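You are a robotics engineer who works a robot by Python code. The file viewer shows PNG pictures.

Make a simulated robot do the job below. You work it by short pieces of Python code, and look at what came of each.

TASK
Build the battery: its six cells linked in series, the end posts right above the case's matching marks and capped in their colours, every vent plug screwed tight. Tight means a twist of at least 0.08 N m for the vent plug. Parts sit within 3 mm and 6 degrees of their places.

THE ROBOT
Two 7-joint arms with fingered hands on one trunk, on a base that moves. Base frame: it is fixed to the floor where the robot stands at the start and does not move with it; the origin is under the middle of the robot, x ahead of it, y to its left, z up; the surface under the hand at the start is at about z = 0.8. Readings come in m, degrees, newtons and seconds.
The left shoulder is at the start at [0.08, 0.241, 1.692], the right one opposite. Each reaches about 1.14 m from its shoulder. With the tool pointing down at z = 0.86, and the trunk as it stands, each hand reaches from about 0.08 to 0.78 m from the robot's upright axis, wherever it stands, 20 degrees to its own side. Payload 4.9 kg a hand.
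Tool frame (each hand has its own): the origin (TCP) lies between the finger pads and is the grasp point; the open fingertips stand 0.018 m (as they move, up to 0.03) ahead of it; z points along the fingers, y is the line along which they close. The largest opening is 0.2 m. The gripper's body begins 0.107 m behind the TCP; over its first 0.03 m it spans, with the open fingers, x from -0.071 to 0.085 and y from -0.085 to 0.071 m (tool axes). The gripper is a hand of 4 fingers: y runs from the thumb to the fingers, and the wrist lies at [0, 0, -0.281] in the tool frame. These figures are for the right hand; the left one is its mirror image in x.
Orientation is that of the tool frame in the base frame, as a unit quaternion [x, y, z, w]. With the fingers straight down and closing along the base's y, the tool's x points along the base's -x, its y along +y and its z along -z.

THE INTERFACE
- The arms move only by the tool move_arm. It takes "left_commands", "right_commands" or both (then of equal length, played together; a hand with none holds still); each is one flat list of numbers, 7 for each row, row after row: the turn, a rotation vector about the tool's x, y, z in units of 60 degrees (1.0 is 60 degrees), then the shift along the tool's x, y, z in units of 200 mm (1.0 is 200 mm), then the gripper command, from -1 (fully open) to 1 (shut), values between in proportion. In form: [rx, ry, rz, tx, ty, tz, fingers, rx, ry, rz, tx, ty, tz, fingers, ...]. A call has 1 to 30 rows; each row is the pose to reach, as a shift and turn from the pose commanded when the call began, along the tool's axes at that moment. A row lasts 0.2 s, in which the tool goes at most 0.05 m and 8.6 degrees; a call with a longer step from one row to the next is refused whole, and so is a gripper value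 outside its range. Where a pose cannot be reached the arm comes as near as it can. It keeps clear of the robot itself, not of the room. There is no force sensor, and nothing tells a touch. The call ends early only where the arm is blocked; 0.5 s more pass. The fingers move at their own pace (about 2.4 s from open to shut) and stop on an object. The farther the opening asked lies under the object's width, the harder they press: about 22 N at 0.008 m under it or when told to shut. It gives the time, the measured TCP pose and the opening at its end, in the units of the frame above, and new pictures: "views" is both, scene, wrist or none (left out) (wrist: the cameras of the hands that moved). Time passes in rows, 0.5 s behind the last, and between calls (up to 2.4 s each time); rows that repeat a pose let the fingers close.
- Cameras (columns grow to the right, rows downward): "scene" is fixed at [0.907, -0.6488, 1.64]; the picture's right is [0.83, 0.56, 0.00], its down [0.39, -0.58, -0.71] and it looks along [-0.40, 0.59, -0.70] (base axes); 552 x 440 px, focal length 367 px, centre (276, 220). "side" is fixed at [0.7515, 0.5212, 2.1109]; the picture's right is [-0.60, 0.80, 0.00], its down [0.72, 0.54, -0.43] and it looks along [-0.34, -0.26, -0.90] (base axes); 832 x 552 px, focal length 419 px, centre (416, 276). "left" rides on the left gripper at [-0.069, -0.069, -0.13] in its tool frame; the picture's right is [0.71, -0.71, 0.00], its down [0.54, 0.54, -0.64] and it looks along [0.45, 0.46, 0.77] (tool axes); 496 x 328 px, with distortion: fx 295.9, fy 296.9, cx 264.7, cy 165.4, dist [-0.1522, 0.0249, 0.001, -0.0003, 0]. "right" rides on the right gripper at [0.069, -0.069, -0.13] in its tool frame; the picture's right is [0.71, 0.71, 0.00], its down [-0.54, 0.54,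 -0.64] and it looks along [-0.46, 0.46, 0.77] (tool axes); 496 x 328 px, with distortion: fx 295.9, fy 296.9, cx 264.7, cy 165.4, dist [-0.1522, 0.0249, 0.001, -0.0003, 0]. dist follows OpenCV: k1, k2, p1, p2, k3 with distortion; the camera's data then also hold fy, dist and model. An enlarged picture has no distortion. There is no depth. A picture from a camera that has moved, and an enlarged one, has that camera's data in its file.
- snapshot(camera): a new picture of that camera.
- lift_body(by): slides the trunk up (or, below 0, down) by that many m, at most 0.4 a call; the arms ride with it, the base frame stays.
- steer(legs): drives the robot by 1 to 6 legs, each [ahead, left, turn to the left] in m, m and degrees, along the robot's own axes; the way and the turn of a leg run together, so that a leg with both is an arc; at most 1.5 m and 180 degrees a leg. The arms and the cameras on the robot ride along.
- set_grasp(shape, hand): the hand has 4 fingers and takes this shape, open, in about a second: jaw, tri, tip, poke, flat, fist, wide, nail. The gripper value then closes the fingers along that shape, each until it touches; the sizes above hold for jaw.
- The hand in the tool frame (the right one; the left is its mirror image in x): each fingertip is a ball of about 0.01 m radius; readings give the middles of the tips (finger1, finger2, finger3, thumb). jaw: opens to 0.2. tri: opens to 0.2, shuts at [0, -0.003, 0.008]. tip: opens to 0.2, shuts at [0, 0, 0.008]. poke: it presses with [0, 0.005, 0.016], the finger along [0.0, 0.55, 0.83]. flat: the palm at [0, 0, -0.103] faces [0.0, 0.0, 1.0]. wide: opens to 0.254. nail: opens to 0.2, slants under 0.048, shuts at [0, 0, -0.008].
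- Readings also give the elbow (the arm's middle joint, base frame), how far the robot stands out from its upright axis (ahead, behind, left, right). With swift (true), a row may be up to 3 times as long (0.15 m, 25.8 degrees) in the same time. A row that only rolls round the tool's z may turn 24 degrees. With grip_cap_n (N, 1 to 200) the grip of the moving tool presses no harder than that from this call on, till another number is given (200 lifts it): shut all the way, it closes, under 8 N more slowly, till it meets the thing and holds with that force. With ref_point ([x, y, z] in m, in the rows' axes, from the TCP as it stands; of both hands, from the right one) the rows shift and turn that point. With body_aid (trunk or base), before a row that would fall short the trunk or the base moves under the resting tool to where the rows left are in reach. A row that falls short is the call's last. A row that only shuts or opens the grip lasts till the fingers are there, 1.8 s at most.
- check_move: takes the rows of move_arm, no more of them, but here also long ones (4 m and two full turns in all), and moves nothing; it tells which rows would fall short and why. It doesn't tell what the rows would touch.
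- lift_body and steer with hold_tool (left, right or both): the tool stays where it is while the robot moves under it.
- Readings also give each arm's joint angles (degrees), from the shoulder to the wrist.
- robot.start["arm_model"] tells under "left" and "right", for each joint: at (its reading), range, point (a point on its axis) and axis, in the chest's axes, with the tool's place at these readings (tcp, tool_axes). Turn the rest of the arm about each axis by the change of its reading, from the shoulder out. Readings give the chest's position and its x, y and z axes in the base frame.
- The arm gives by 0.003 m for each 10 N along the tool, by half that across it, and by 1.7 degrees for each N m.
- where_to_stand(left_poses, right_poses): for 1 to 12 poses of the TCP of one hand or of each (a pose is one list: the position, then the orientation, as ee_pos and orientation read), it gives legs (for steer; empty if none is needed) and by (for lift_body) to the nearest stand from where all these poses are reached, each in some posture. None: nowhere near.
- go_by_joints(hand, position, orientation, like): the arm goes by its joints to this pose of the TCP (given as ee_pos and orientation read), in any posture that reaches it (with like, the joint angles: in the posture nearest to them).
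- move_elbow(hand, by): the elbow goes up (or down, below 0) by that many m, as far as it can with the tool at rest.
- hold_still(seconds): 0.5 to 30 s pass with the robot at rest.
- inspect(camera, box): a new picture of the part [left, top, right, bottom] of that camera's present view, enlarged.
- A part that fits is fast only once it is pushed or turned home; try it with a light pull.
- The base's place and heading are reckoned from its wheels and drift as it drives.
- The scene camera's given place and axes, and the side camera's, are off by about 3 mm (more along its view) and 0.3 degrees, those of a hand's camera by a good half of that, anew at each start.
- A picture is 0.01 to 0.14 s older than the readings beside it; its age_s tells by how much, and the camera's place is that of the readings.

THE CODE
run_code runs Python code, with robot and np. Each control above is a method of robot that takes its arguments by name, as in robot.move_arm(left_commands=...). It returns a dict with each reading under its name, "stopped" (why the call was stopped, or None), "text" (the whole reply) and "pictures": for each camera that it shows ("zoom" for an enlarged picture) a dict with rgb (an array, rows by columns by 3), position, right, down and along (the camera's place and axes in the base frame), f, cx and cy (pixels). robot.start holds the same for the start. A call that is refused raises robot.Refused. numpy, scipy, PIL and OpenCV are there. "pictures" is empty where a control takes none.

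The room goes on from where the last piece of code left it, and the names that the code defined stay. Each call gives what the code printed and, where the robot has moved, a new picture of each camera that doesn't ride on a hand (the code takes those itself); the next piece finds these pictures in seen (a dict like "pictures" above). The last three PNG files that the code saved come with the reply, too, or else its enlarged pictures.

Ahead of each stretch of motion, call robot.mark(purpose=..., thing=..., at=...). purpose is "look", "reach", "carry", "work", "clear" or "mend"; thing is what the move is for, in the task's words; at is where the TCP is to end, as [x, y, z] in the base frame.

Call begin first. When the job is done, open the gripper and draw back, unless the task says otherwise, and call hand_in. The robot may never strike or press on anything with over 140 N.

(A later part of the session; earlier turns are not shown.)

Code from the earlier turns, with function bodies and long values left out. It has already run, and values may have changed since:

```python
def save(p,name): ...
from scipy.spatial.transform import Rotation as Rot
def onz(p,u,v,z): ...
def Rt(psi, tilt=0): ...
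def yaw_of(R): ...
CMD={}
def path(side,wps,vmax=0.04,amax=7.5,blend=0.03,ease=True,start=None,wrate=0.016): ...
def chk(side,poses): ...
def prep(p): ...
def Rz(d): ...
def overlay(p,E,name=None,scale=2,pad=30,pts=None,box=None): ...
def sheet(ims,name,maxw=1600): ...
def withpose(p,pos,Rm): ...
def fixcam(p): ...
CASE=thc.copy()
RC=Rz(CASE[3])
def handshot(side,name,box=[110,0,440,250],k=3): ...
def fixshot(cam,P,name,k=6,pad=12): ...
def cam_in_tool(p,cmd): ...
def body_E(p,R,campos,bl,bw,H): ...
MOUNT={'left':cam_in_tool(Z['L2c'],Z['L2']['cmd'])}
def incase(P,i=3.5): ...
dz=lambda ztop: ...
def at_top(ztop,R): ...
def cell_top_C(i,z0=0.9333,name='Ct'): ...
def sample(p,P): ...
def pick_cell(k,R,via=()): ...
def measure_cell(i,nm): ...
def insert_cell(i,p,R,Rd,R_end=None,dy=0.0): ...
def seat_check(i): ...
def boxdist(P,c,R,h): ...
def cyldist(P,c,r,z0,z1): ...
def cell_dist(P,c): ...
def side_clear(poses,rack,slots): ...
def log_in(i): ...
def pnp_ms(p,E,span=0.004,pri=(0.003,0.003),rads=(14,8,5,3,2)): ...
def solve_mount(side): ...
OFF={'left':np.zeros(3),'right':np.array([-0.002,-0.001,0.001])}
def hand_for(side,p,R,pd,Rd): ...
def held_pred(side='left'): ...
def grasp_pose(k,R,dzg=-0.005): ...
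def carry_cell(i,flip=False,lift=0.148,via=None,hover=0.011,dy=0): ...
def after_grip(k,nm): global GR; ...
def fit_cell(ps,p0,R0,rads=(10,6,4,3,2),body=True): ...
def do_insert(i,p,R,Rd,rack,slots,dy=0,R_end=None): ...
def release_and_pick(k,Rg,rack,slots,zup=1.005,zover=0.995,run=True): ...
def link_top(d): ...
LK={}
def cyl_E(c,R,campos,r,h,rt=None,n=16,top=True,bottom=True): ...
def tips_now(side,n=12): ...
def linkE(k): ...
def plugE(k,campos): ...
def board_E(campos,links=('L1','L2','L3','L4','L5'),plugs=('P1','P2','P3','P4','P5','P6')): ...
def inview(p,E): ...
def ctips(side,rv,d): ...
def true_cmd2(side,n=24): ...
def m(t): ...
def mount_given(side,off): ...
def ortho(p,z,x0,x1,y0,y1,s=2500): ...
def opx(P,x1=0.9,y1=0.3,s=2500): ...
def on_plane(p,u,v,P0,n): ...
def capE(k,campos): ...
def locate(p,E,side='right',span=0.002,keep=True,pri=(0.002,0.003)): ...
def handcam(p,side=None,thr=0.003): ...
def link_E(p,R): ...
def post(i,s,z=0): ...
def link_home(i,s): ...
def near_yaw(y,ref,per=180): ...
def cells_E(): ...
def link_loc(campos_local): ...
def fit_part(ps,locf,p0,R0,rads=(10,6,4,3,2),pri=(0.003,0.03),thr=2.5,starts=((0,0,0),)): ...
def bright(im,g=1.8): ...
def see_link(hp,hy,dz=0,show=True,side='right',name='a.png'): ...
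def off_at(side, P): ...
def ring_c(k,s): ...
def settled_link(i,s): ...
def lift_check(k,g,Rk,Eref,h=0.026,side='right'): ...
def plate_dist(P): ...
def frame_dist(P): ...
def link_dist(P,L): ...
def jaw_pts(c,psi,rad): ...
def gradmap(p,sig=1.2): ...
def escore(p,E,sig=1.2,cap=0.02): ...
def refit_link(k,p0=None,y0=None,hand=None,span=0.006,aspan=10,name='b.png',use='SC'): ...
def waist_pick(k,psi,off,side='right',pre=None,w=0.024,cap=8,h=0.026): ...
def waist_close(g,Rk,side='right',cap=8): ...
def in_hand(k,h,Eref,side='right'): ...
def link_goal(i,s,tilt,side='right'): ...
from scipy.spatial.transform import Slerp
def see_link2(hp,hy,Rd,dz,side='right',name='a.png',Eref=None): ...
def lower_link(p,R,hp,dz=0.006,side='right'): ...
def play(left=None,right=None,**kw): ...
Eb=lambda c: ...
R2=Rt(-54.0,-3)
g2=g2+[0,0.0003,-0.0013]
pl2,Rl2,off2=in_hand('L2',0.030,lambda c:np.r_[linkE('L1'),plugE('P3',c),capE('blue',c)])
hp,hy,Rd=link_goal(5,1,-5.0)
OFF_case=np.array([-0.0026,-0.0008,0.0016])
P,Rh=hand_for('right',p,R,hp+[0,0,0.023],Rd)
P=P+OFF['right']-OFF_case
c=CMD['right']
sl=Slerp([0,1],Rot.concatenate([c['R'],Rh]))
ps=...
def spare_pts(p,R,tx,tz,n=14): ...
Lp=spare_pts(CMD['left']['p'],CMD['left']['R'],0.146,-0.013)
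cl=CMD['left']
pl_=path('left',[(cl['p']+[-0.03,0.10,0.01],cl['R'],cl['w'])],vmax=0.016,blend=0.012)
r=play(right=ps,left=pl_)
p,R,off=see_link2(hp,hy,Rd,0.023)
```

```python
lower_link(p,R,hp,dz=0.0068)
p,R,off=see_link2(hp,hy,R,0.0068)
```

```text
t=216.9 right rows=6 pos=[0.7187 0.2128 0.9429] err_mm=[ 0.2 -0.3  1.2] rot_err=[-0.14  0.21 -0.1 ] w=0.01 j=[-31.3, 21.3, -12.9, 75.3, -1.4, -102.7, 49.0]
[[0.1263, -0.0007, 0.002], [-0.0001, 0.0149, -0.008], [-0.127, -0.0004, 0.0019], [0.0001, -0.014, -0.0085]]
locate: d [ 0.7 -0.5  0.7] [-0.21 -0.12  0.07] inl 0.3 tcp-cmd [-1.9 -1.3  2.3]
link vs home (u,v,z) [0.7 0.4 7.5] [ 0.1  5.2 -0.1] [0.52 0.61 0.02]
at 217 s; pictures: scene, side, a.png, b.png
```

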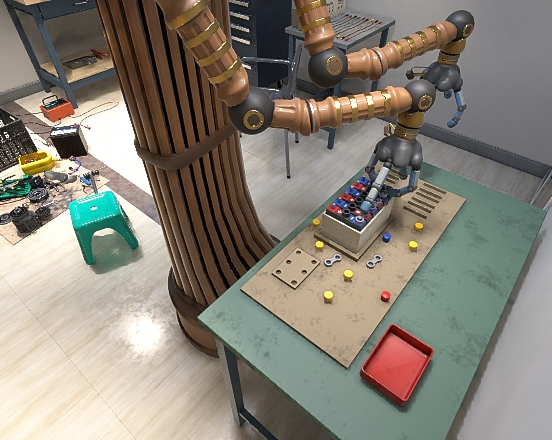

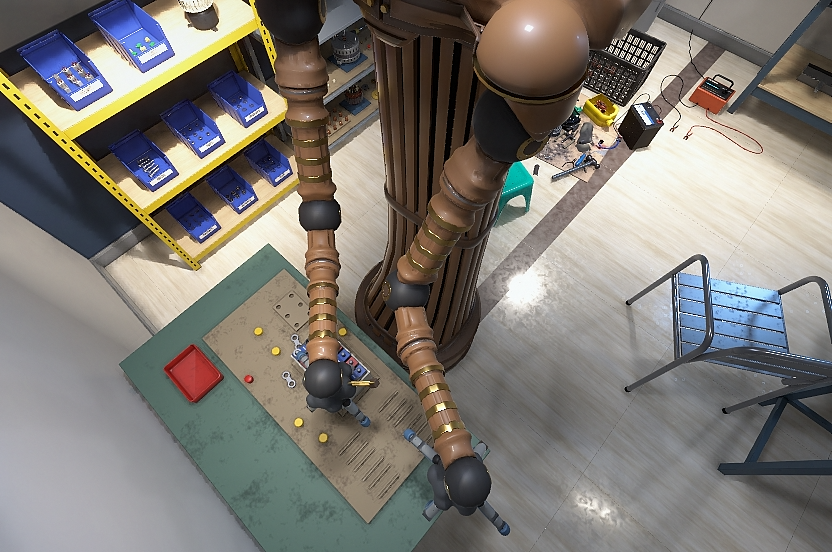

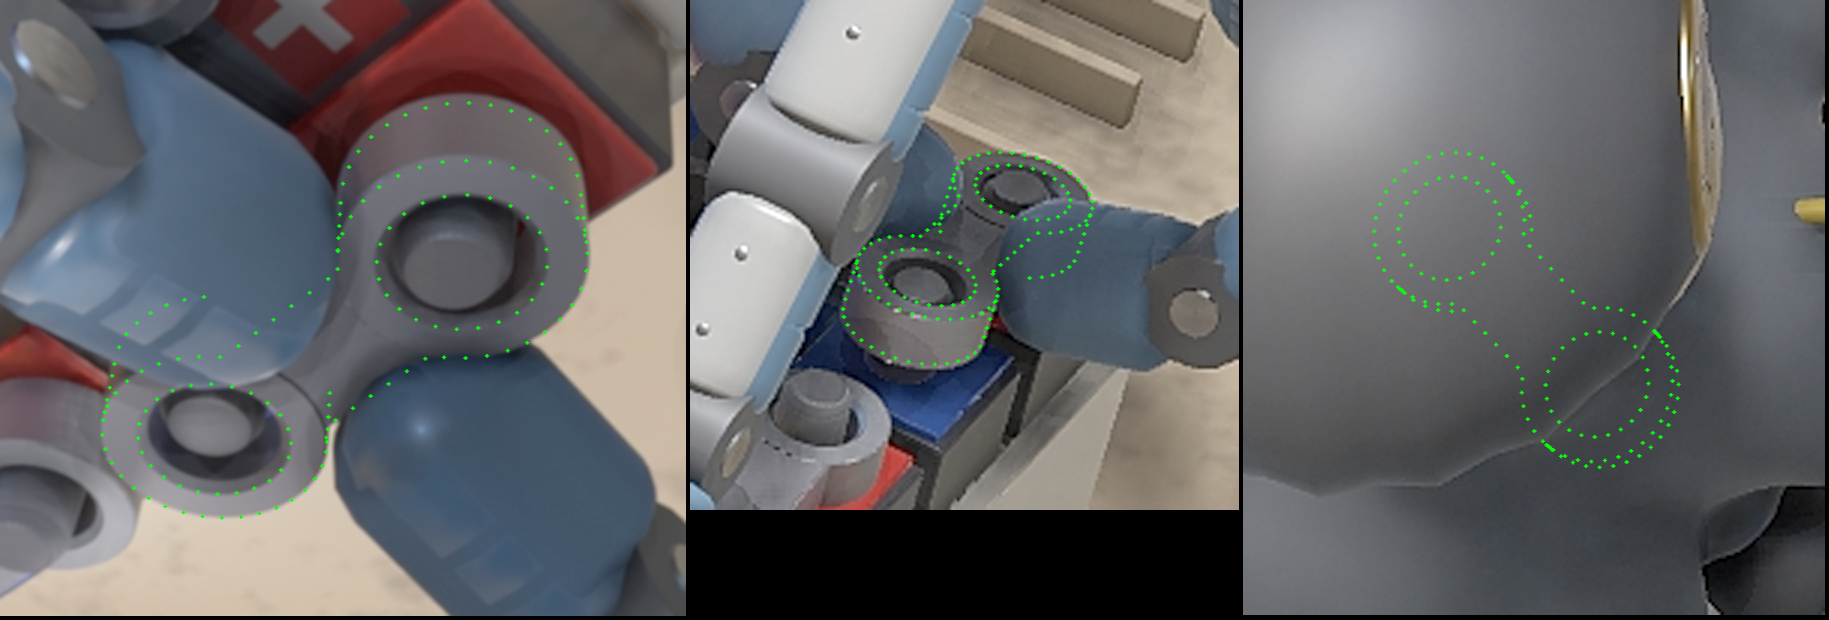

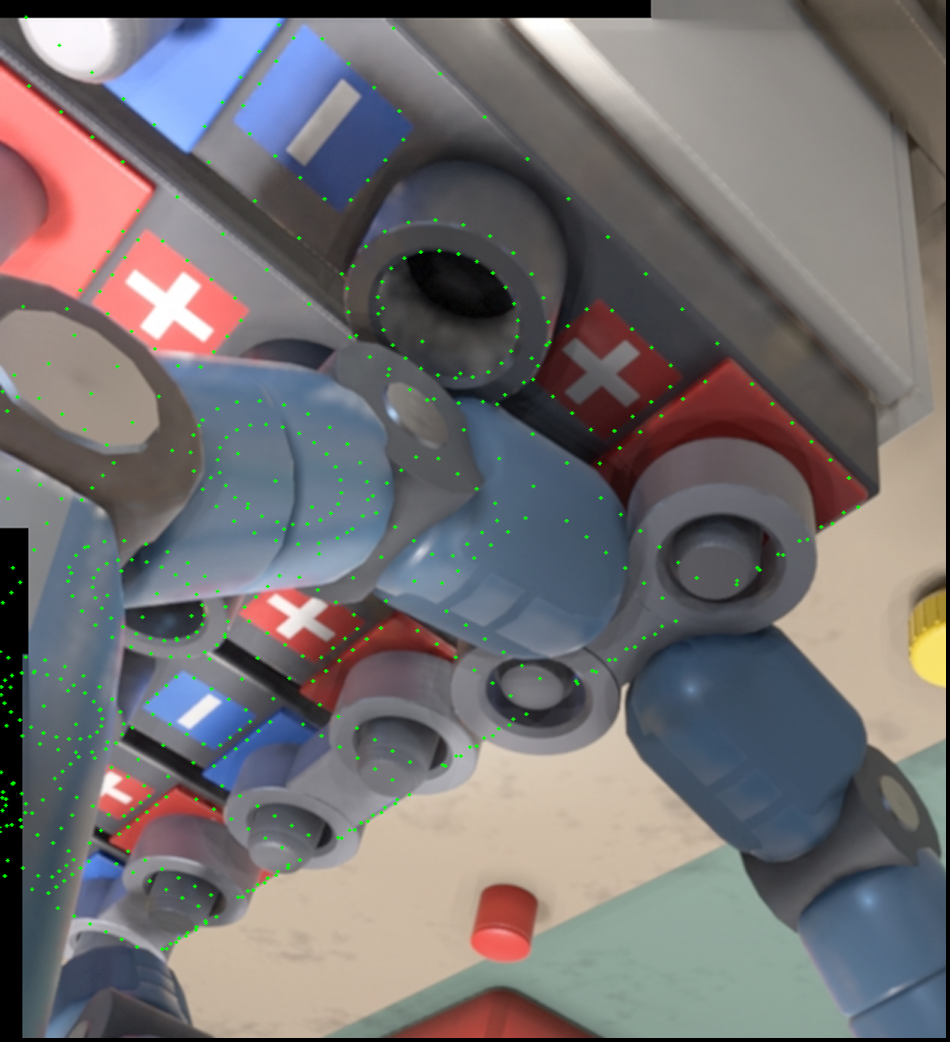

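```python
c=CMD['right']
L=LK['L1'];ps1=L[3]-90;ey=Rz(ps1).apply([1,0,0]);ex=Rz(L[3]).apply([1,0,0])
tip0=np.array([L[0],L[1],0])-ey*0.0215-ex*0.0015
print('tip0 case',RC.inv().apply(tip0-[CASE[0],CASE[1],0]))
W1=0.17;H0=tip0+ey*(W1/2+0.01)+[0,0,0.8358];R1=Rt(ps1)
off1=np.array([-0.0026,-0.0003,0.0018])
st=dict(p=c['p']+[0,0,0.004],R=c['R'],w=0.024)
ps=[(st['p'],st['R'],0.024)]+path('right',[(c['p']+[0.003,0,0.04],c['R'],0.03),(np.array([0.83,0.08,0.99]),R1,0.14),(H0-off1+[0,0,0.11],R1,W1),(H0-off1+[0,0,0.04],R1,W1)],blend=0.02,start=st,wrate=0.017)
print(len(ps),H0);print(chk('right',ps+[(H0-off1,R1,W1),(H0-off1+ey*0.052,R1,W1)]))
for p_,R_,w in ps:print(np.round(p_,3),round(w,3))
p0=fixcam(robot.start['pictures']['scene'])
print('tray',[np.round(onz(p0,u[0],u[1],0.84),3) for u in([393,325],[434,348],[404,403],[361,372])])
```

```text
tip0 case [ 0.0927 -0.0828  0.    ]
13 [0.8441 0.035  0.8358]
every row is in reach
right fingertips at the last pose, as now bent (base frame): [[0.929, 0.144, 0.832], [0.911, 0.018, 0.842], [0.865, -0.101, 0.832], [0.883, 0.026, 0.842]]
[0.719 0.213 0.946] 0.024
[0.72  0.213 0.964] 0.027
[0.731 0.202 0.982] 0.04
[0.748 0.181 0.984] 0.056
[0.764 0.161 0.985] 0.073
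[0.781 0.14  0.986] 0.09
[0.798 0.12  0.988] 0.107
[0.814 0.099 0.989] 0.124
[0.83  0.078 0.986] 0.141
[0.84  0.053 0.962] 0.158
[0.846 0.036 0.932] 0.17
[0.847 0.035 0.893] 0.17
[0.847 0.035 0.874] 0.17
tray [array([ 0.892, -0.119,  0.84 ]), array([ 0.992, -0.122,  0.84 ]), array([ 0.977, -0.276,  0.84 ]), array([ 0.876, -0.266,  0.84 ])]
at 217 s; pictures: scene, side
```

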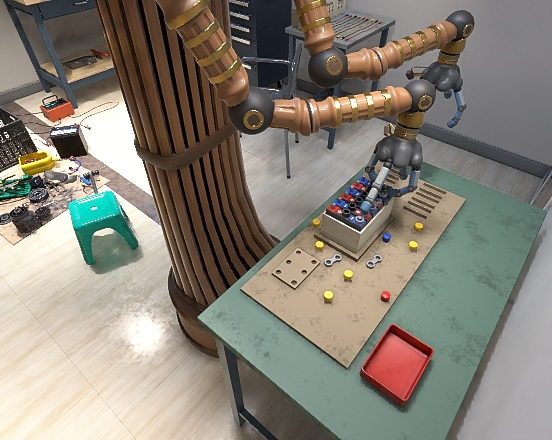

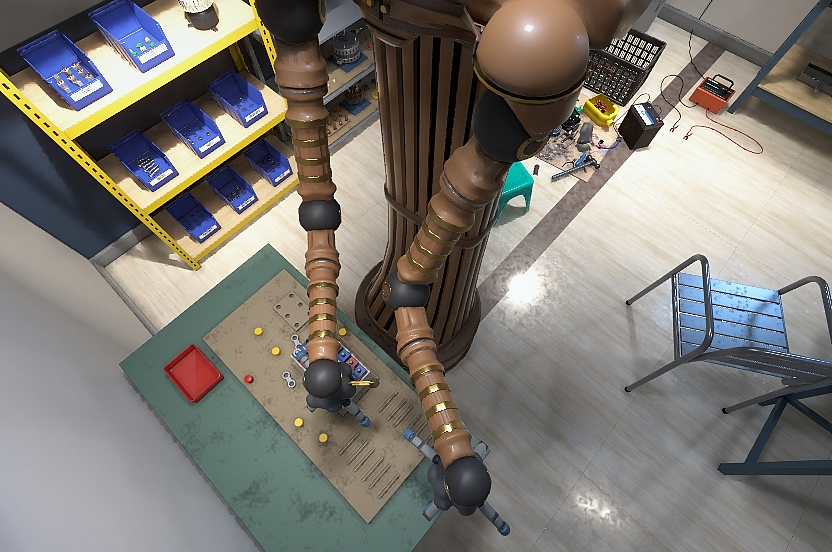

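```python
robot.mark(purpose='clear',thing='link',at=(c['p']+[0,0,0.04]).tolist())
r=play(right=[(c['p'],c['R'],0.024)])
ps=[(st['p'],st['R'],0.024)]+path('right',[(c['p']+[0.003,0,0.052],c['R'],0.028),(np.array([0.83,0.08,0.998]),R1,0.14),(H0-off1+[0,0,0.11],R1,W1),(H0-off1+[0,0,0.04],R1,W1)],blend=0.02,start=st,wrate=0.017)
robot.mark(purpose='reach',thing='link',at=(H0-off1).tolist())
r=play(right=ps);print(r['right_fingertips'])
print(np.round(tips_now('right')*1000,1))
Rr=handcam(handshot('right','Rx',box=[0,0,496,328],k=2))
Rc,off,E=locate(Rr,np.r_[linkE('L1'),plugE('P2',Rr['position']),capE('red',Rr['position'])],keep=False)
sheet([bright(overlay(Rc,E,scale=1.3,pad=600),1.2)],'a.png')
settled_link(5,1)
p=H0+[-0.07,0.02,0.08];S=fixshot('scene',[p+[-0.06,-0.06,0.08],p+[0.08,0.06,-0.11],p+[0.06,-0.06,-0.11]],'Cx',k=5);save(S,'c.png')
```

```text
t=218.2 right rows=1 pos=[0.7186 0.2129 0.9433] err_mm=[ 0.1 -0.2  1.6] rot_err=[-0.15  0.05 -0.08] w=0.0237 j=[-31.3, 21.3, -12.9, 75.4, -1.4, -102.8, 49.0]
t=221.5 right rows=14 pos=[0.8468 0.0358 0.8747] err_mm=[0.1 0.5 0.7] rot_err=[-0.12  0.34 -0.05] w=0.1531 j=[-14.1, 22.6, -3.9, 64.1, 1.5, -86.8, 32.2]
[[0.1431, 0.0001, -0.0113], [0.0, 0.0891, 0.0092], [-0.1453, 0.0005, -0.0127], [0.0, -0.0883, 0.0093]]
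[[ 143.     0.1  -11.1]
 [  -0.2   93.8    7.7]
 [-145.    -0.3  -13.3]
 [  -0.1  -94.3    8.7]]
locate: d [0.9 0.8 1.1] [-0.28  0.13  0.1 ] inl 0.93 tcp-cmd [-1.7 -0.   2.7]
link 5 vs home [-0.5 -0.1  0.8] [0.5 0.5 0.7] 0.82
at 222 s; pictures: scene, side, a.png, b.png, c.png
```

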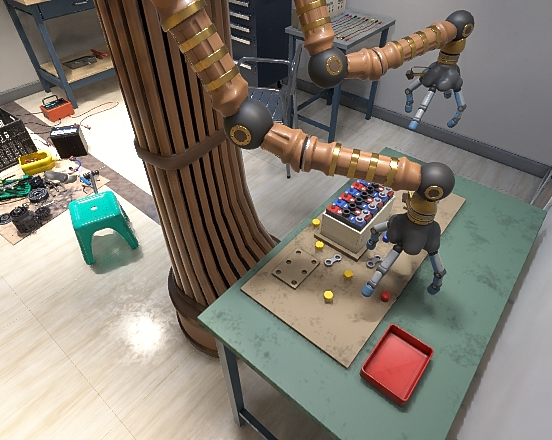

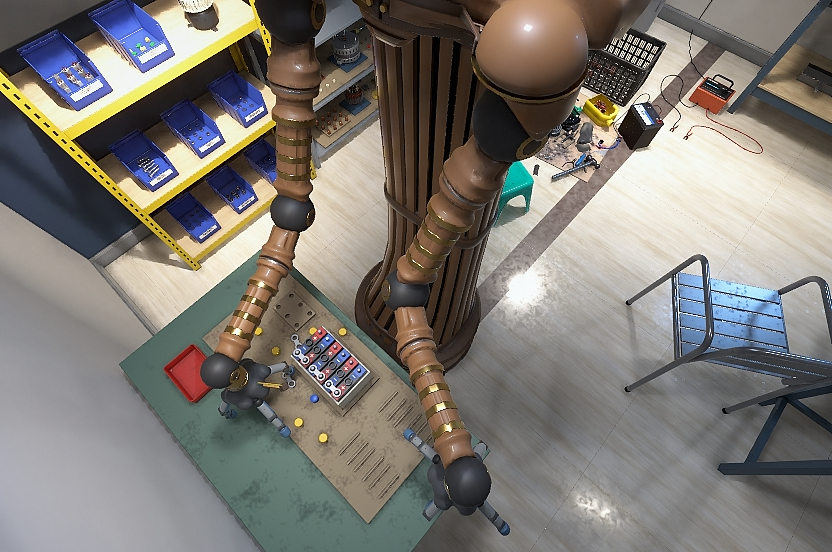

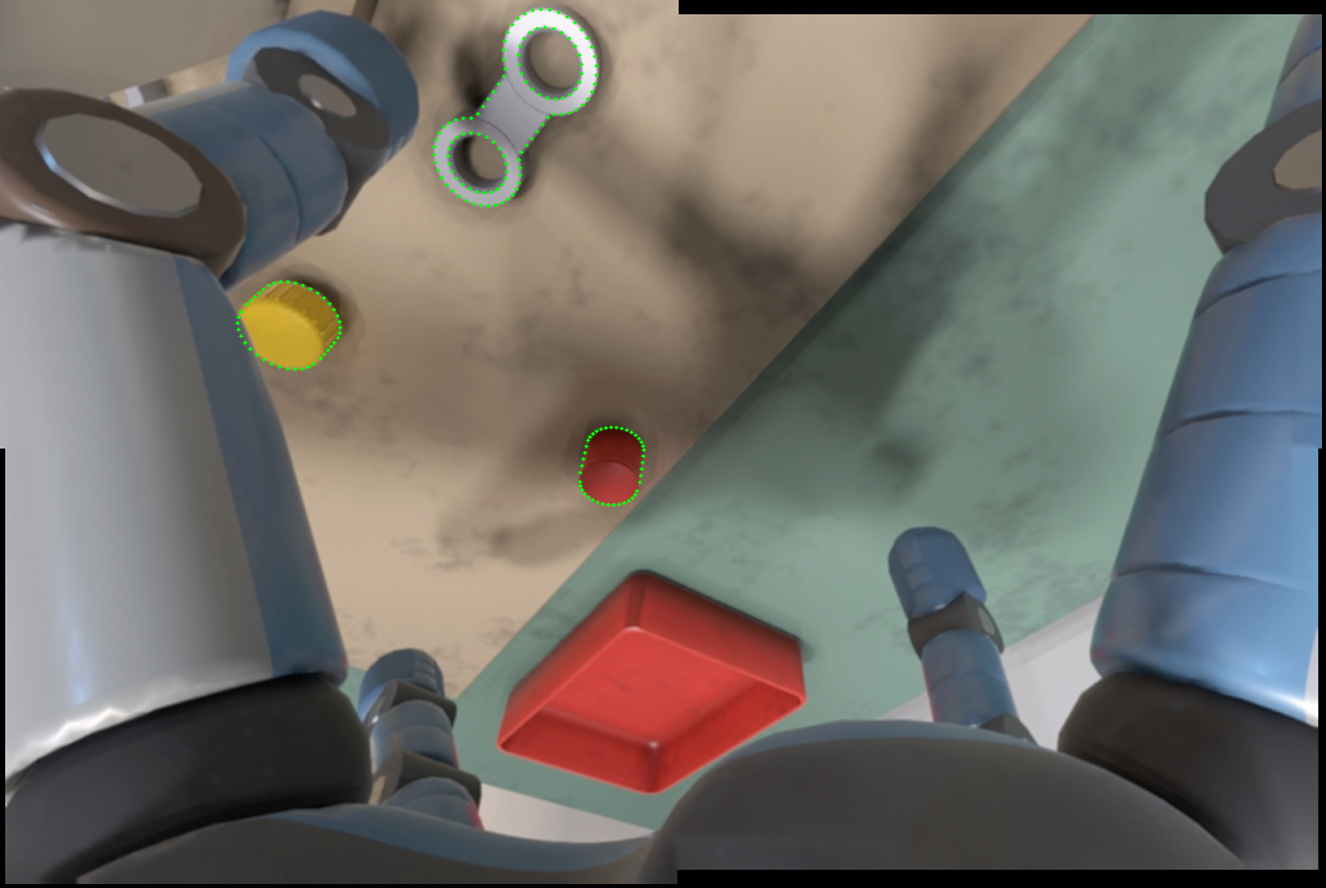

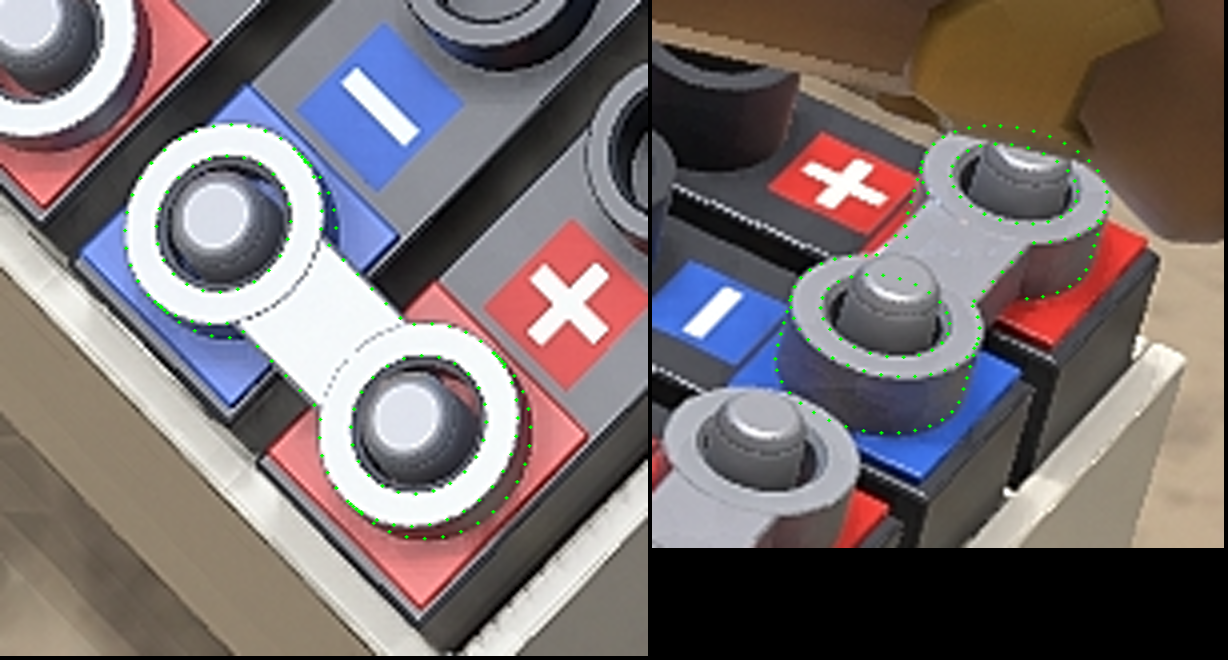

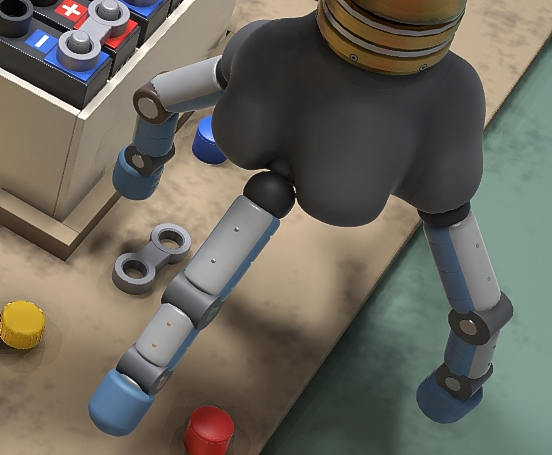

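```python
def tool_pt(p,u,v,x=0.0115,side='right'):
    a,b=MOUNT[side];d=b.apply([(u-p['cx'])/p['f'],(v-p['cy'])/p['f'],1]);return a+d*(x-a[0])/d[0]
print(Rr['rgb'].shape)
for nm,(u,v) in dict(PIP=(122,163),DIP=(328,97)).items():print(nm,np.round(tool_pt(Rr,u/1.3,v/1.3)*1000,1))
for nm,(u,v) in dict(DIP2=(986,622)).items():print(nm,np.round(tool_pt(Rr,u/1.3,v/1.3)*1000,1))
```

```text
(680, 1017, 3)
PIP [ 11.5 -95.9 -61. ]
DIP [ 11.5 -92.7 -21.7]
DIP2 [ 11.5  97.9 -21.4]
at 222 s; pictures: none, as the robot has not moved
```

```python
off1=np.array([-0.0021,-0.0002,0.0022])
A=tip0+ey*0.0943+[0,0,0.8360]-off1;B=A+ey*0.055
robot.mark(purpose='work',thing='link',at=B.tolist())
ps=[(A+[0,0,z],R1,W1) for z in(0.031,0.021,0.012,0.005,0.001,0.0)]+[(A+ey*d,R1,W1) for d in(0.004,0.011,0.021,0.032,0.043,0.051,0.055)]
Lp=np.array([L[0],L[1],0])+ey*0.048
Hh=Lp+ey*0.02+[0,0,0.852]-off1
ps2=[(B-ey*0.002+[0,0,0.006],R1,W1)]
ps2+=path('right',[(B-ey*0.006+[0,0,0.018],R1,0.155),(Hh+[0,0,0.004],Rt(-3),0.05),(Hh,Rt(-2),0.024)],start=dict(p=ps2[0][0],R=R1,w=W1),wrate=0.014,blend=0.008)
print(chk('right',ps+ps2))
r=play(right=ps+ps2);print(r['right_fingertips'])
Ln=refit_link('L1',p0=Lp+[0,0,0.8253],y0=L[3]+8,span=0.012,aspan=28)
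```

```text
every row is in reach
right fingertips at the last pose, as now bent (base frame): [[0.846, 0.181, 0.861], [0.935, 0.035, 0.842], [0.836, -0.107, 0.863], [0.747, 0.041, 0.841]]
t=227.3 right rows=25 pos=[0.8407 0.0386 0.8503] err_mm=[-0.5  0.6  0.5] rot_err=[-0.16  0.16 -0.27] w=0.0412 j=[-13.3, 22.5, -6.1, 60.8, 2.2, -83.2, 20.6]
[[0.1468, -0.0001, -0.0132], [0.0004, 0.0241, -0.0084], [-0.1454, 0.0, -0.012], [-0.0004, -0.0282, -0.0085]]
L1 at [  0.8237   0.045  100.0324] moved [ 50.4 -10.1] 24.8 inl 0.38
at 227 s; pictures: scene, side, b.png
```

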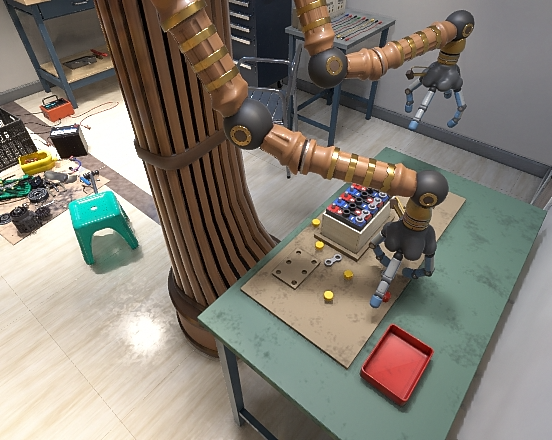

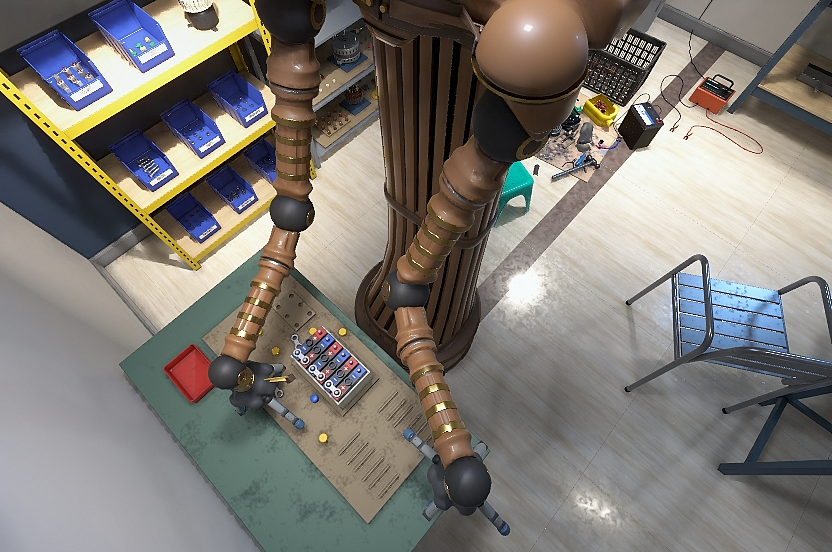

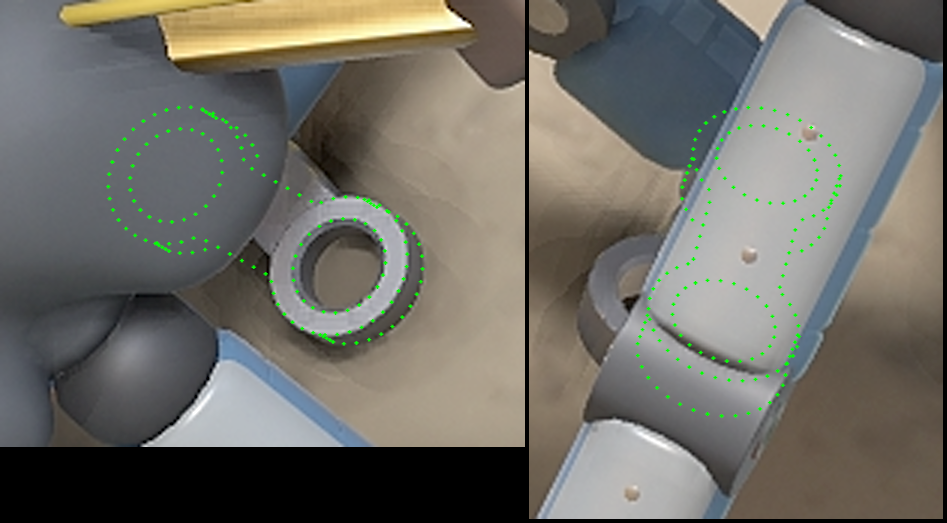

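```python
Rr=handcam(handshot('right','Rx',box=[0,0,496,328],k=2))
Rc,off,E=locate(Rr,np.r_[plugE('P2',Rr['position']),capE('red',Rr['position']),plugE('P3',Rr['position'])],keep=False)
sheet([bright(overlay(Rc,E,scale=1.3,pad=900),1.2)],'a.png')
Rr2=handcam(handshot('right','Rx',box=[130,0,400,220],k=3))
Rr2=withpose(Rr2,Rc['position'],np.c_[Rc['right'],Rc['down'],Rc['along']])
Ln=refit_link('L1',p0=[0.819,0.045,0.8253],y0=78,hand=Rr2,span=0.006,aspan=12.5)
```

```text
locate: d [ 0.7 -0.2  0.9] [-0.03 -0.04 -0.02] inl 0.56 tcp-cmd [-1.9 -1.   2.5]
L1 at [ 0.8192  0.0448 83.5575] moved [ 45.8 -10.3] 8.3 inl 0.39
at 227 s; pictures: a.png, b.png
```

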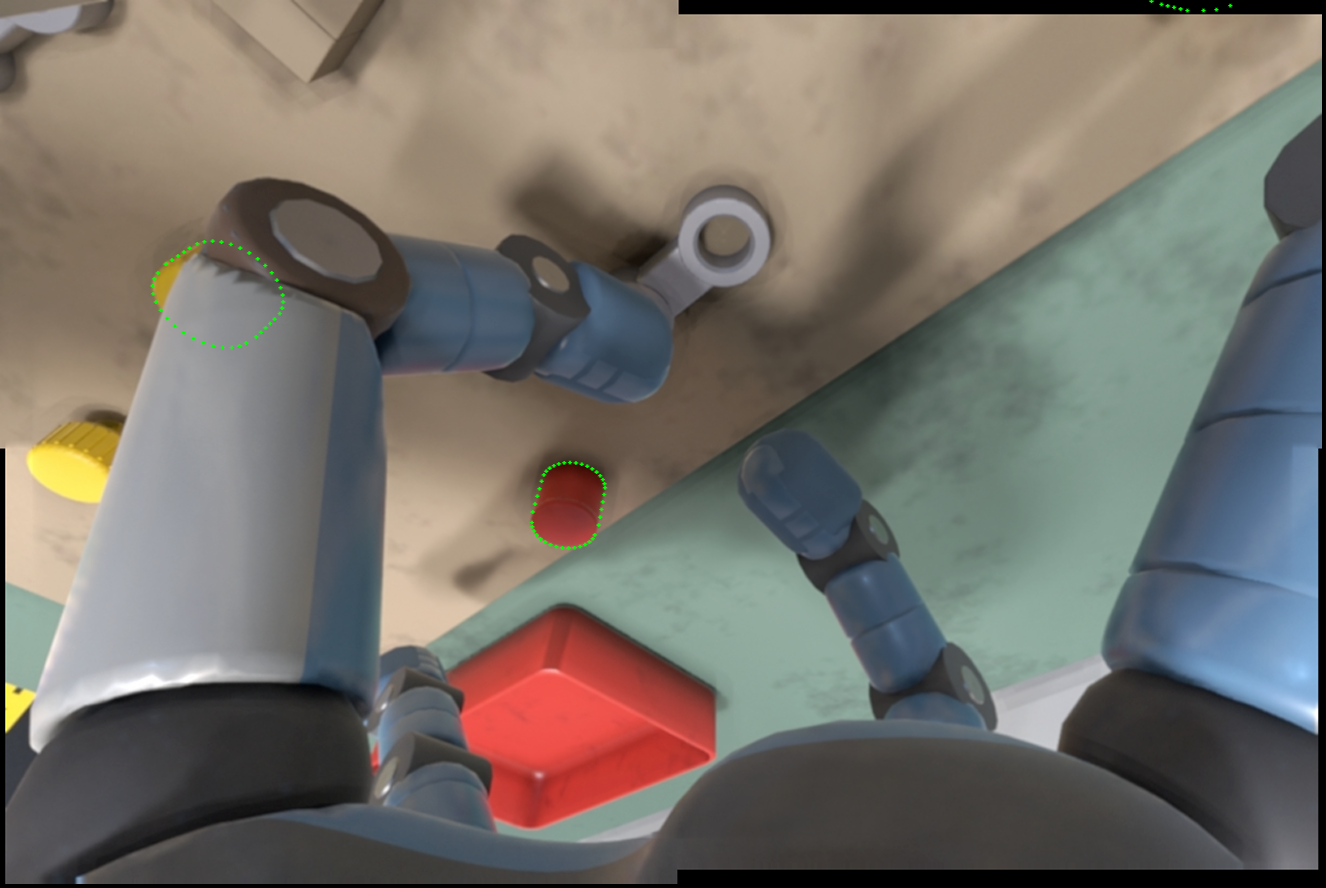

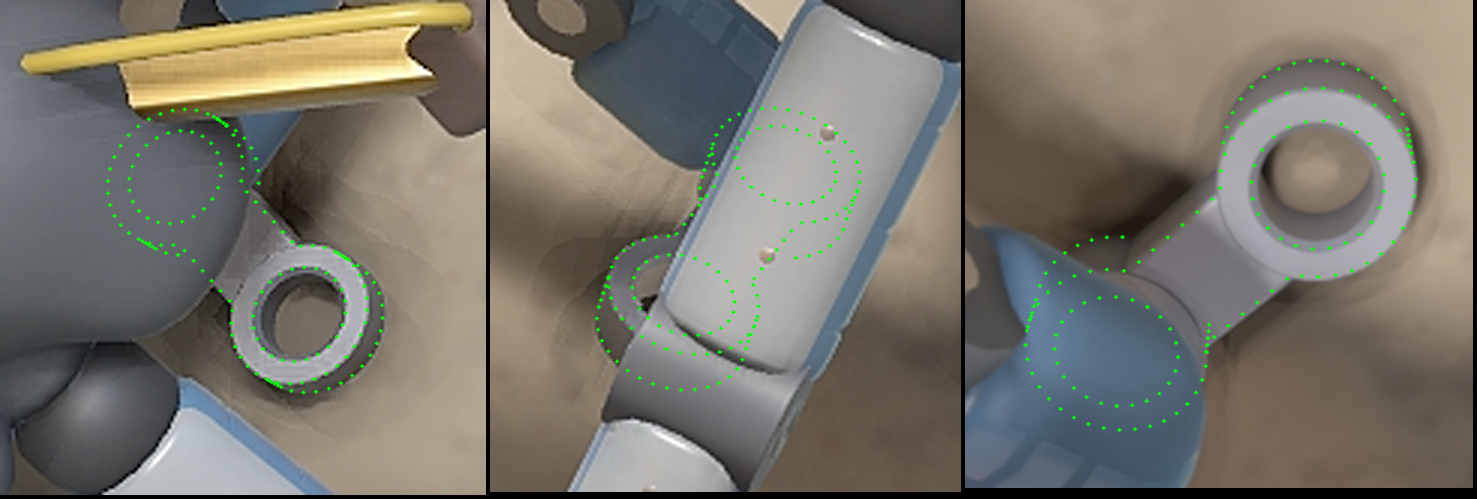

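```python
for nm,(u,v) in dict(PIP=(327,238),DIP=(550,273)).items():print(nm,np.round(tool_pt(Rr,u/1.3,v/1.3)*1000,1))
print(np.round(tips_now('right')*1000,1))
pip=tool_pt(Rr,327/1.3,238/1.3);assert pip[1]>-0.08
LK['L1']=Ln;L=Ln;R1=Rt(1.0);off1=np.array([-0.002,-0.0006,0.0022])
g1=np.array([L[0],L[1],0.8172])-off1
kn=g1+off1+R1.apply([[x,pip[1],pip[2]] for x in(-0.0115,0,0.0115)])
print('knuckle clear',(boxdist(kn,[CASE[0],CASE[1],0.865],RC,[0.0625,0.1015,0.0497])-0.0135)*1000)
robot.mark(purpose='reach',thing='link',at=g1.tolist())
ps=path('right',[(g1+[0,0,0.018],R1,0.024)],vmax=0.012,blend=0.004)+[(g1+[0,0,z],R1,0.024) for z in(0.012,0.006,0.002,0.0)]
r=play(right=ps);print(r['right_fingertips'])
Rr=handcam(handshot('right','Rx',box=[0,0,440,280],k=2))
Rc,off,E=locate(Rr,np.r_[linkE('L1'),plugE('P2',Rr['position']),capE('red',Rr['position']),plugE('P3',Rr['position'])],keep=False)
print('tcp scene',CMD['right']['p']+off)
Rr=handshot('right','Rx',box=[190,90,360,230],k=4);save(Rr,'a.png')
```

```text
PIP [ 11.5 -79.2 -51.4]
DIP [ 11.5 -52.4 -21.3]
[[ 146.    -0.1  -13.1]
 [  -0.1   22.    -8.2]
 [-145.1    0.   -12.2]
 [   0.   -26.1   -8.2]]
knuckle clear [9.7076 6.2137 4.8164]
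t=229.2 right rows=7 pos=[0.8217 0.0463 0.8152] err_mm=[0.5 0.9 0.2] rot_err=[-0.16 -0.   -0.03] w=0.0236 j=[-14.0, 21.2, -6.9, 57.9, 2.4, -78.8, 18.8]
[[0.1468, -0.0001, -0.0132], [0.0004, 0.0216, -0.0073], [-0.1461, -0.0002, -0.013], [-0.0001, -0.0209, -0.0073]]
locate: d [0.5 0.8 0.5] [-0.38 -0.03  0.19] inl 0.65 tcp-cmd [-2.1 -0.   2.1]
tcp scene [0.8191 0.0454 0.8171]
at 229 s; pictures: scene, side, a.png
```

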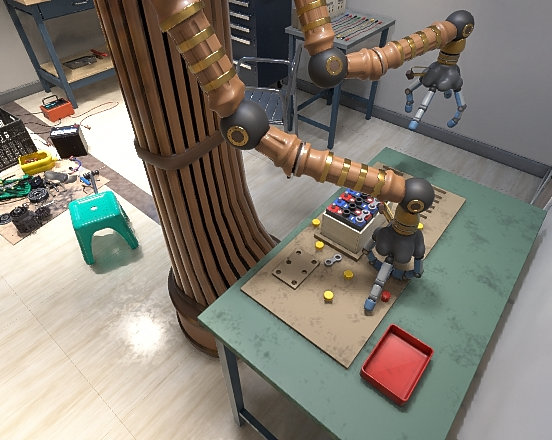

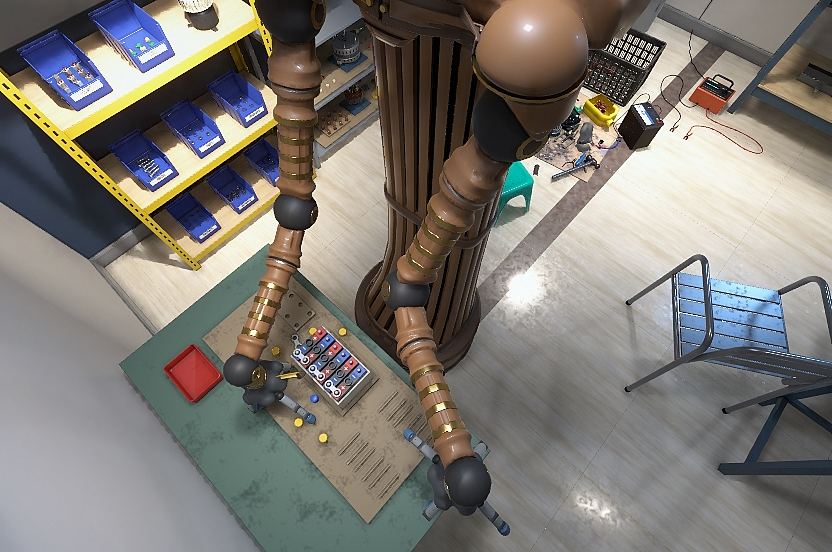

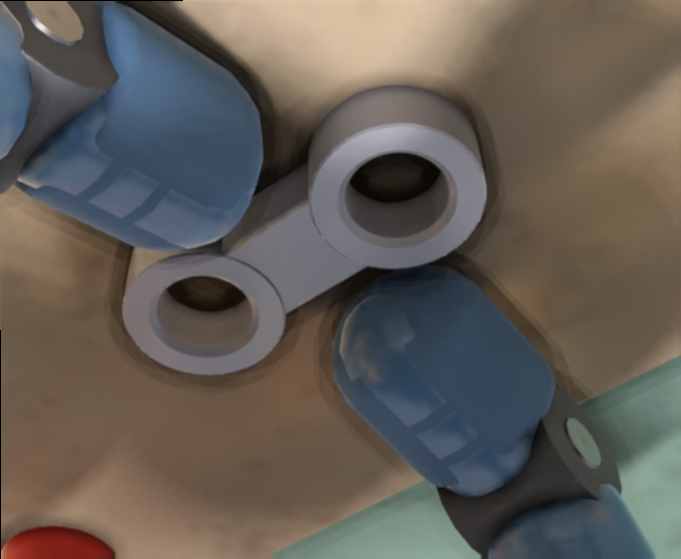

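```python
robot.mark(purpose='reach',thing='link',at=g1.tolist())
r=play(right=[(g1,R1,0.0)],grip_cap_n=5);print(r['right_fingertips'])
robot.mark(purpose='carry',thing='link',at=(g1+[0,0,0.03]).tolist())
r=play(right=[(g1+[0.0007*i,0,z],R1,0.0) for i,z in enumerate((0.005,0.013,0.021,0.030))]);print(r['right_fingertips'])
LK['L1'][3]=87
pl1,Rl1,off1=in_hand('L1',0.030,lambda c:np.r_[plugE('P2',c),capE('red',c),plugE('P3',c)])
print(np.round(tips_now('right')*1000,1))
```

```text
t=230.3 right rows=1 pos=[0.8216 0.0462 0.8147] err_mm=[ 0.4  0.8 -0.3] rot_err=[-0.16 -0.   -0.03] w=0.0112 j=[-14.0, 21.2, -6.9, 57.9, 2.4, -78.8, 18.8]
[[0.14, -0.0002, -0.0083], [0.0, 0.0154, -0.0077], [-0.1423, 0.0, -0.0095], [-0.0003, -0.0155, -0.0086]]
t=231.5 right rows=4 pos=[0.8239 0.0454 0.8454] err_mm=[ 0.6 -0.   0.4] rot_err=[-0.16 -0.   -0.03] w=0.0103 j=[-13.8, 20.2, -6.8, 63.6, 2.2, -83.5, 18.7]
[[0.1216, 0.0003, 0.0032], [0.0, 0.0154, -0.0077], [-0.122, -0.0002, 0.0039], [-0.0003, -0.0155, -0.0086]]
locate: d [-0.5  1.8  1.6] [-0.01 -0.01  0.01] inl 0.93 tcp-cmd [-3.1  1.   3.2]
in hand [0.3 2.2 1.9] [ 0.8 -0.6 -1. ] 0.31
[[ 122.2    0.     2.9]
 [   0.2   14.9   -8.3]
 [-121.8   -0.2    3.7]
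 [  -0.   -15.1   -8.3]]
at 232 s; pictures: scene, side, a.png
```

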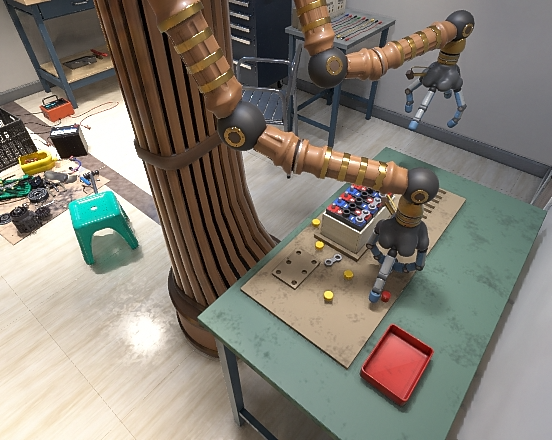

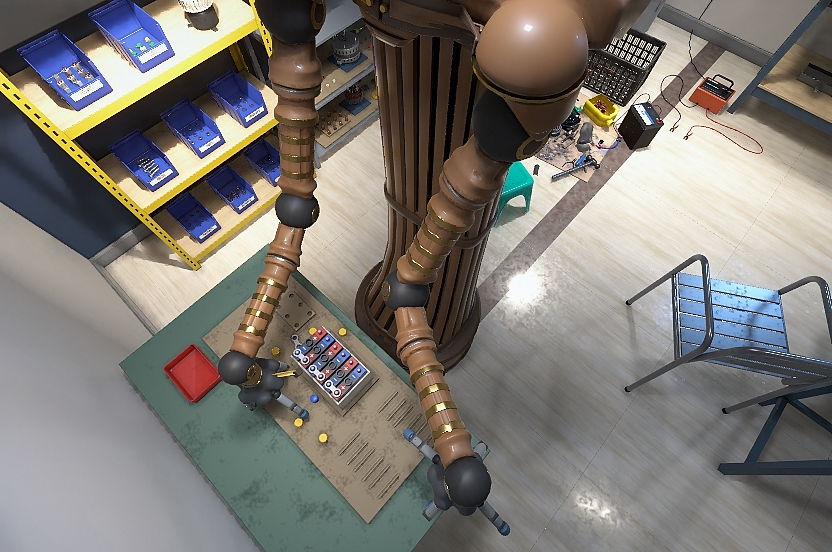

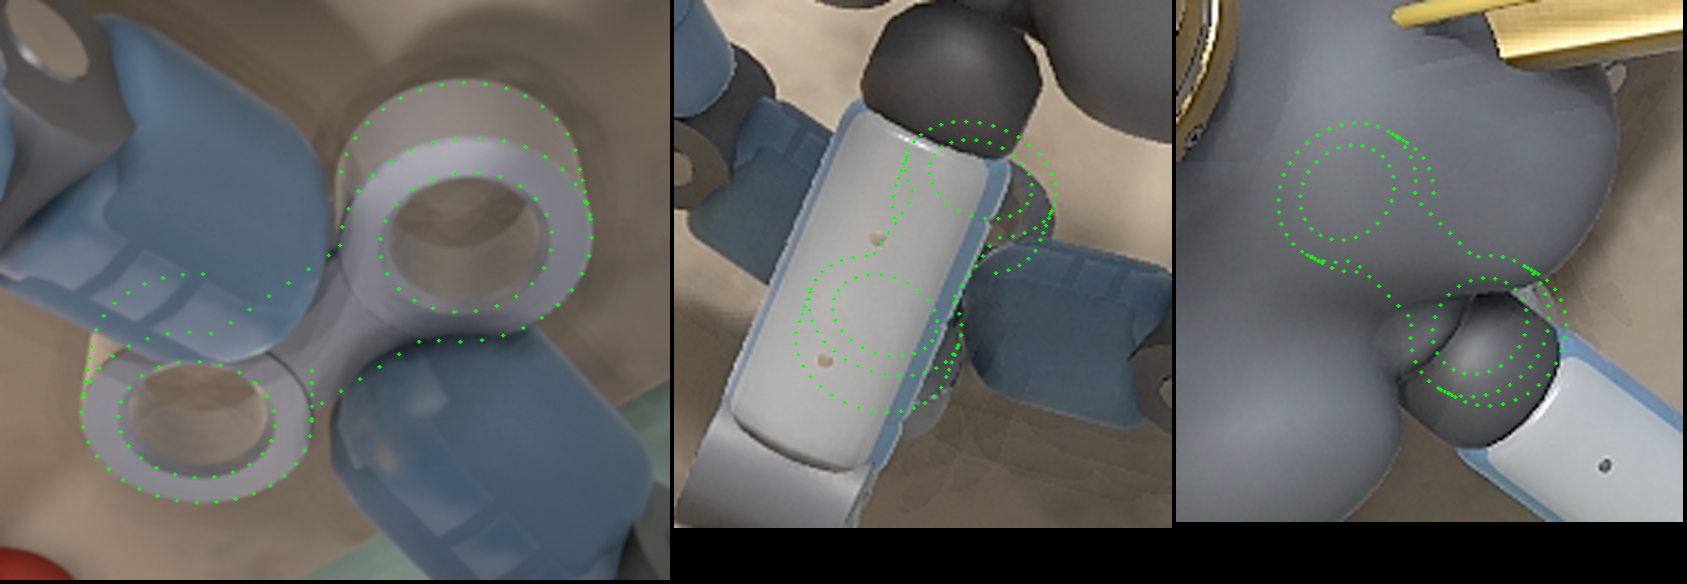

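```python
OFF['right']=np.array([-0.0022,-0.0002,0.0021])
def inhand_cam(p0,R0,side='right',locf=None,name='a.png'):
    Rr=handcam(handshot(side,'Rx',box=[170,70,380,260]),thr=0.01)
    p,R,inl,mm=fit_part([Rr],locf or link_loc,p0,R0,rads=(14,9,5,3,2),pri=(0.002,0.05),starts=((0,0,0),(0,0,-0.002),(0,0,0.002)))
    c=CMD[side];print('in tool',np.round(c['R'].inv().apply(p-c['p']-OFF[side])*1000,1),np.round(R.as_euler('xyz',degrees=True),1),round(inl,2))
    sheet([bright(overlay(c_,E,scale=2,pad=40),1.4) for c_,E in mm],name)
    return p,R
c=CMD['right'];pl1,Rl1=inhand_cam(c['p']+OFF['right']+[0,0,0.0085],Rz(86))
GR=dict(cmd=dict(CMD['right']),p=pl1,R=Rl1)
hp,hy,Rd=link_goal(2,-1,8.3)
p,R=held_pred('right')
OFF_case=np.array([-0.002,-0.001,0.0016])
P,Rh=hand_for('right',p,R,hp+[0,0,0.0245],Rd);P=P+OFF['right']-OFF_case
print(P,yaw_of(Rh),Rh.apply([0.122,0,0.0035]),Rh.apply([-0.122,0,0.0035]))
sl=Slerp([0,1],Rot.concatenate([c['R'],Rh]))
ps=path('right',[(c['p']+[0.004,0,0.075],sl(0.1),0.0),(np.array([0.80,0.055,0.985]),sl(0.5),0.0),(P+[0.02,-0.005,0.022],Rh,0.0),(P,Rh,0.0)],vmax=0.032,amax=6,blend=0.018)
for p_,R_,w in ps:
    kn=p_+OFF['right']+R_.apply([[x,y,z] for x in(-0.0115,0.0115) for y,z in((-0.073,-0.05),(-0.045,-0.02),(-0.015,-0.008))])
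    print(np.round(p_,3),int(1000*min(boxdist(kn,[CASE[0],CASE[1],0.865],RC,[0.0625,0.1015,0.0497]).min(),boxdist(kn,[CASE[0],CASE[1],0.93],RC,[0.054,0.097,0.0205]).min())-13.5))
print(len(ps),side_clear(ps,[],range(1,7)));print(chk('right',ps))
```

```text
in tool [  1.3  -1.5 -10.6] [ 2.4 -1.9 87.1] 0.65
[0.6272 0.1234 0.956 ] -4.058049361463192 [0.0082 0.1214 0.0097] [-0.0078 -0.1207 -0.0167]
[0.824 0.045 0.858] 13
[0.826 0.045 0.889] 23
[0.825 0.046 0.92 ] 28
[0.815 0.05  0.95 ] 43
[0.802 0.055 0.977] 49
[0.777 0.065 0.984] 42
[0.748 0.077 0.983] 30
[0.719 0.089 0.981] 25
[0.689 0.101 0.98 ] 24
[0.66  0.113 0.978] 22
[0.636 0.121 0.966] 9
[0.627 0.123 0.956] 0
12 [74 76 79 77 76 59 35 23 28 26 10  0]
every row is in reach
right fingertips at the last pose, as now bent (base frame): [[0.635, 0.245, 0.966], [0.642, 0.122, 0.965], [0.619, 0.003, 0.939], [0.612, 0.124, 0.964]]
at 232 s; pictures: scene, side, a.png
```

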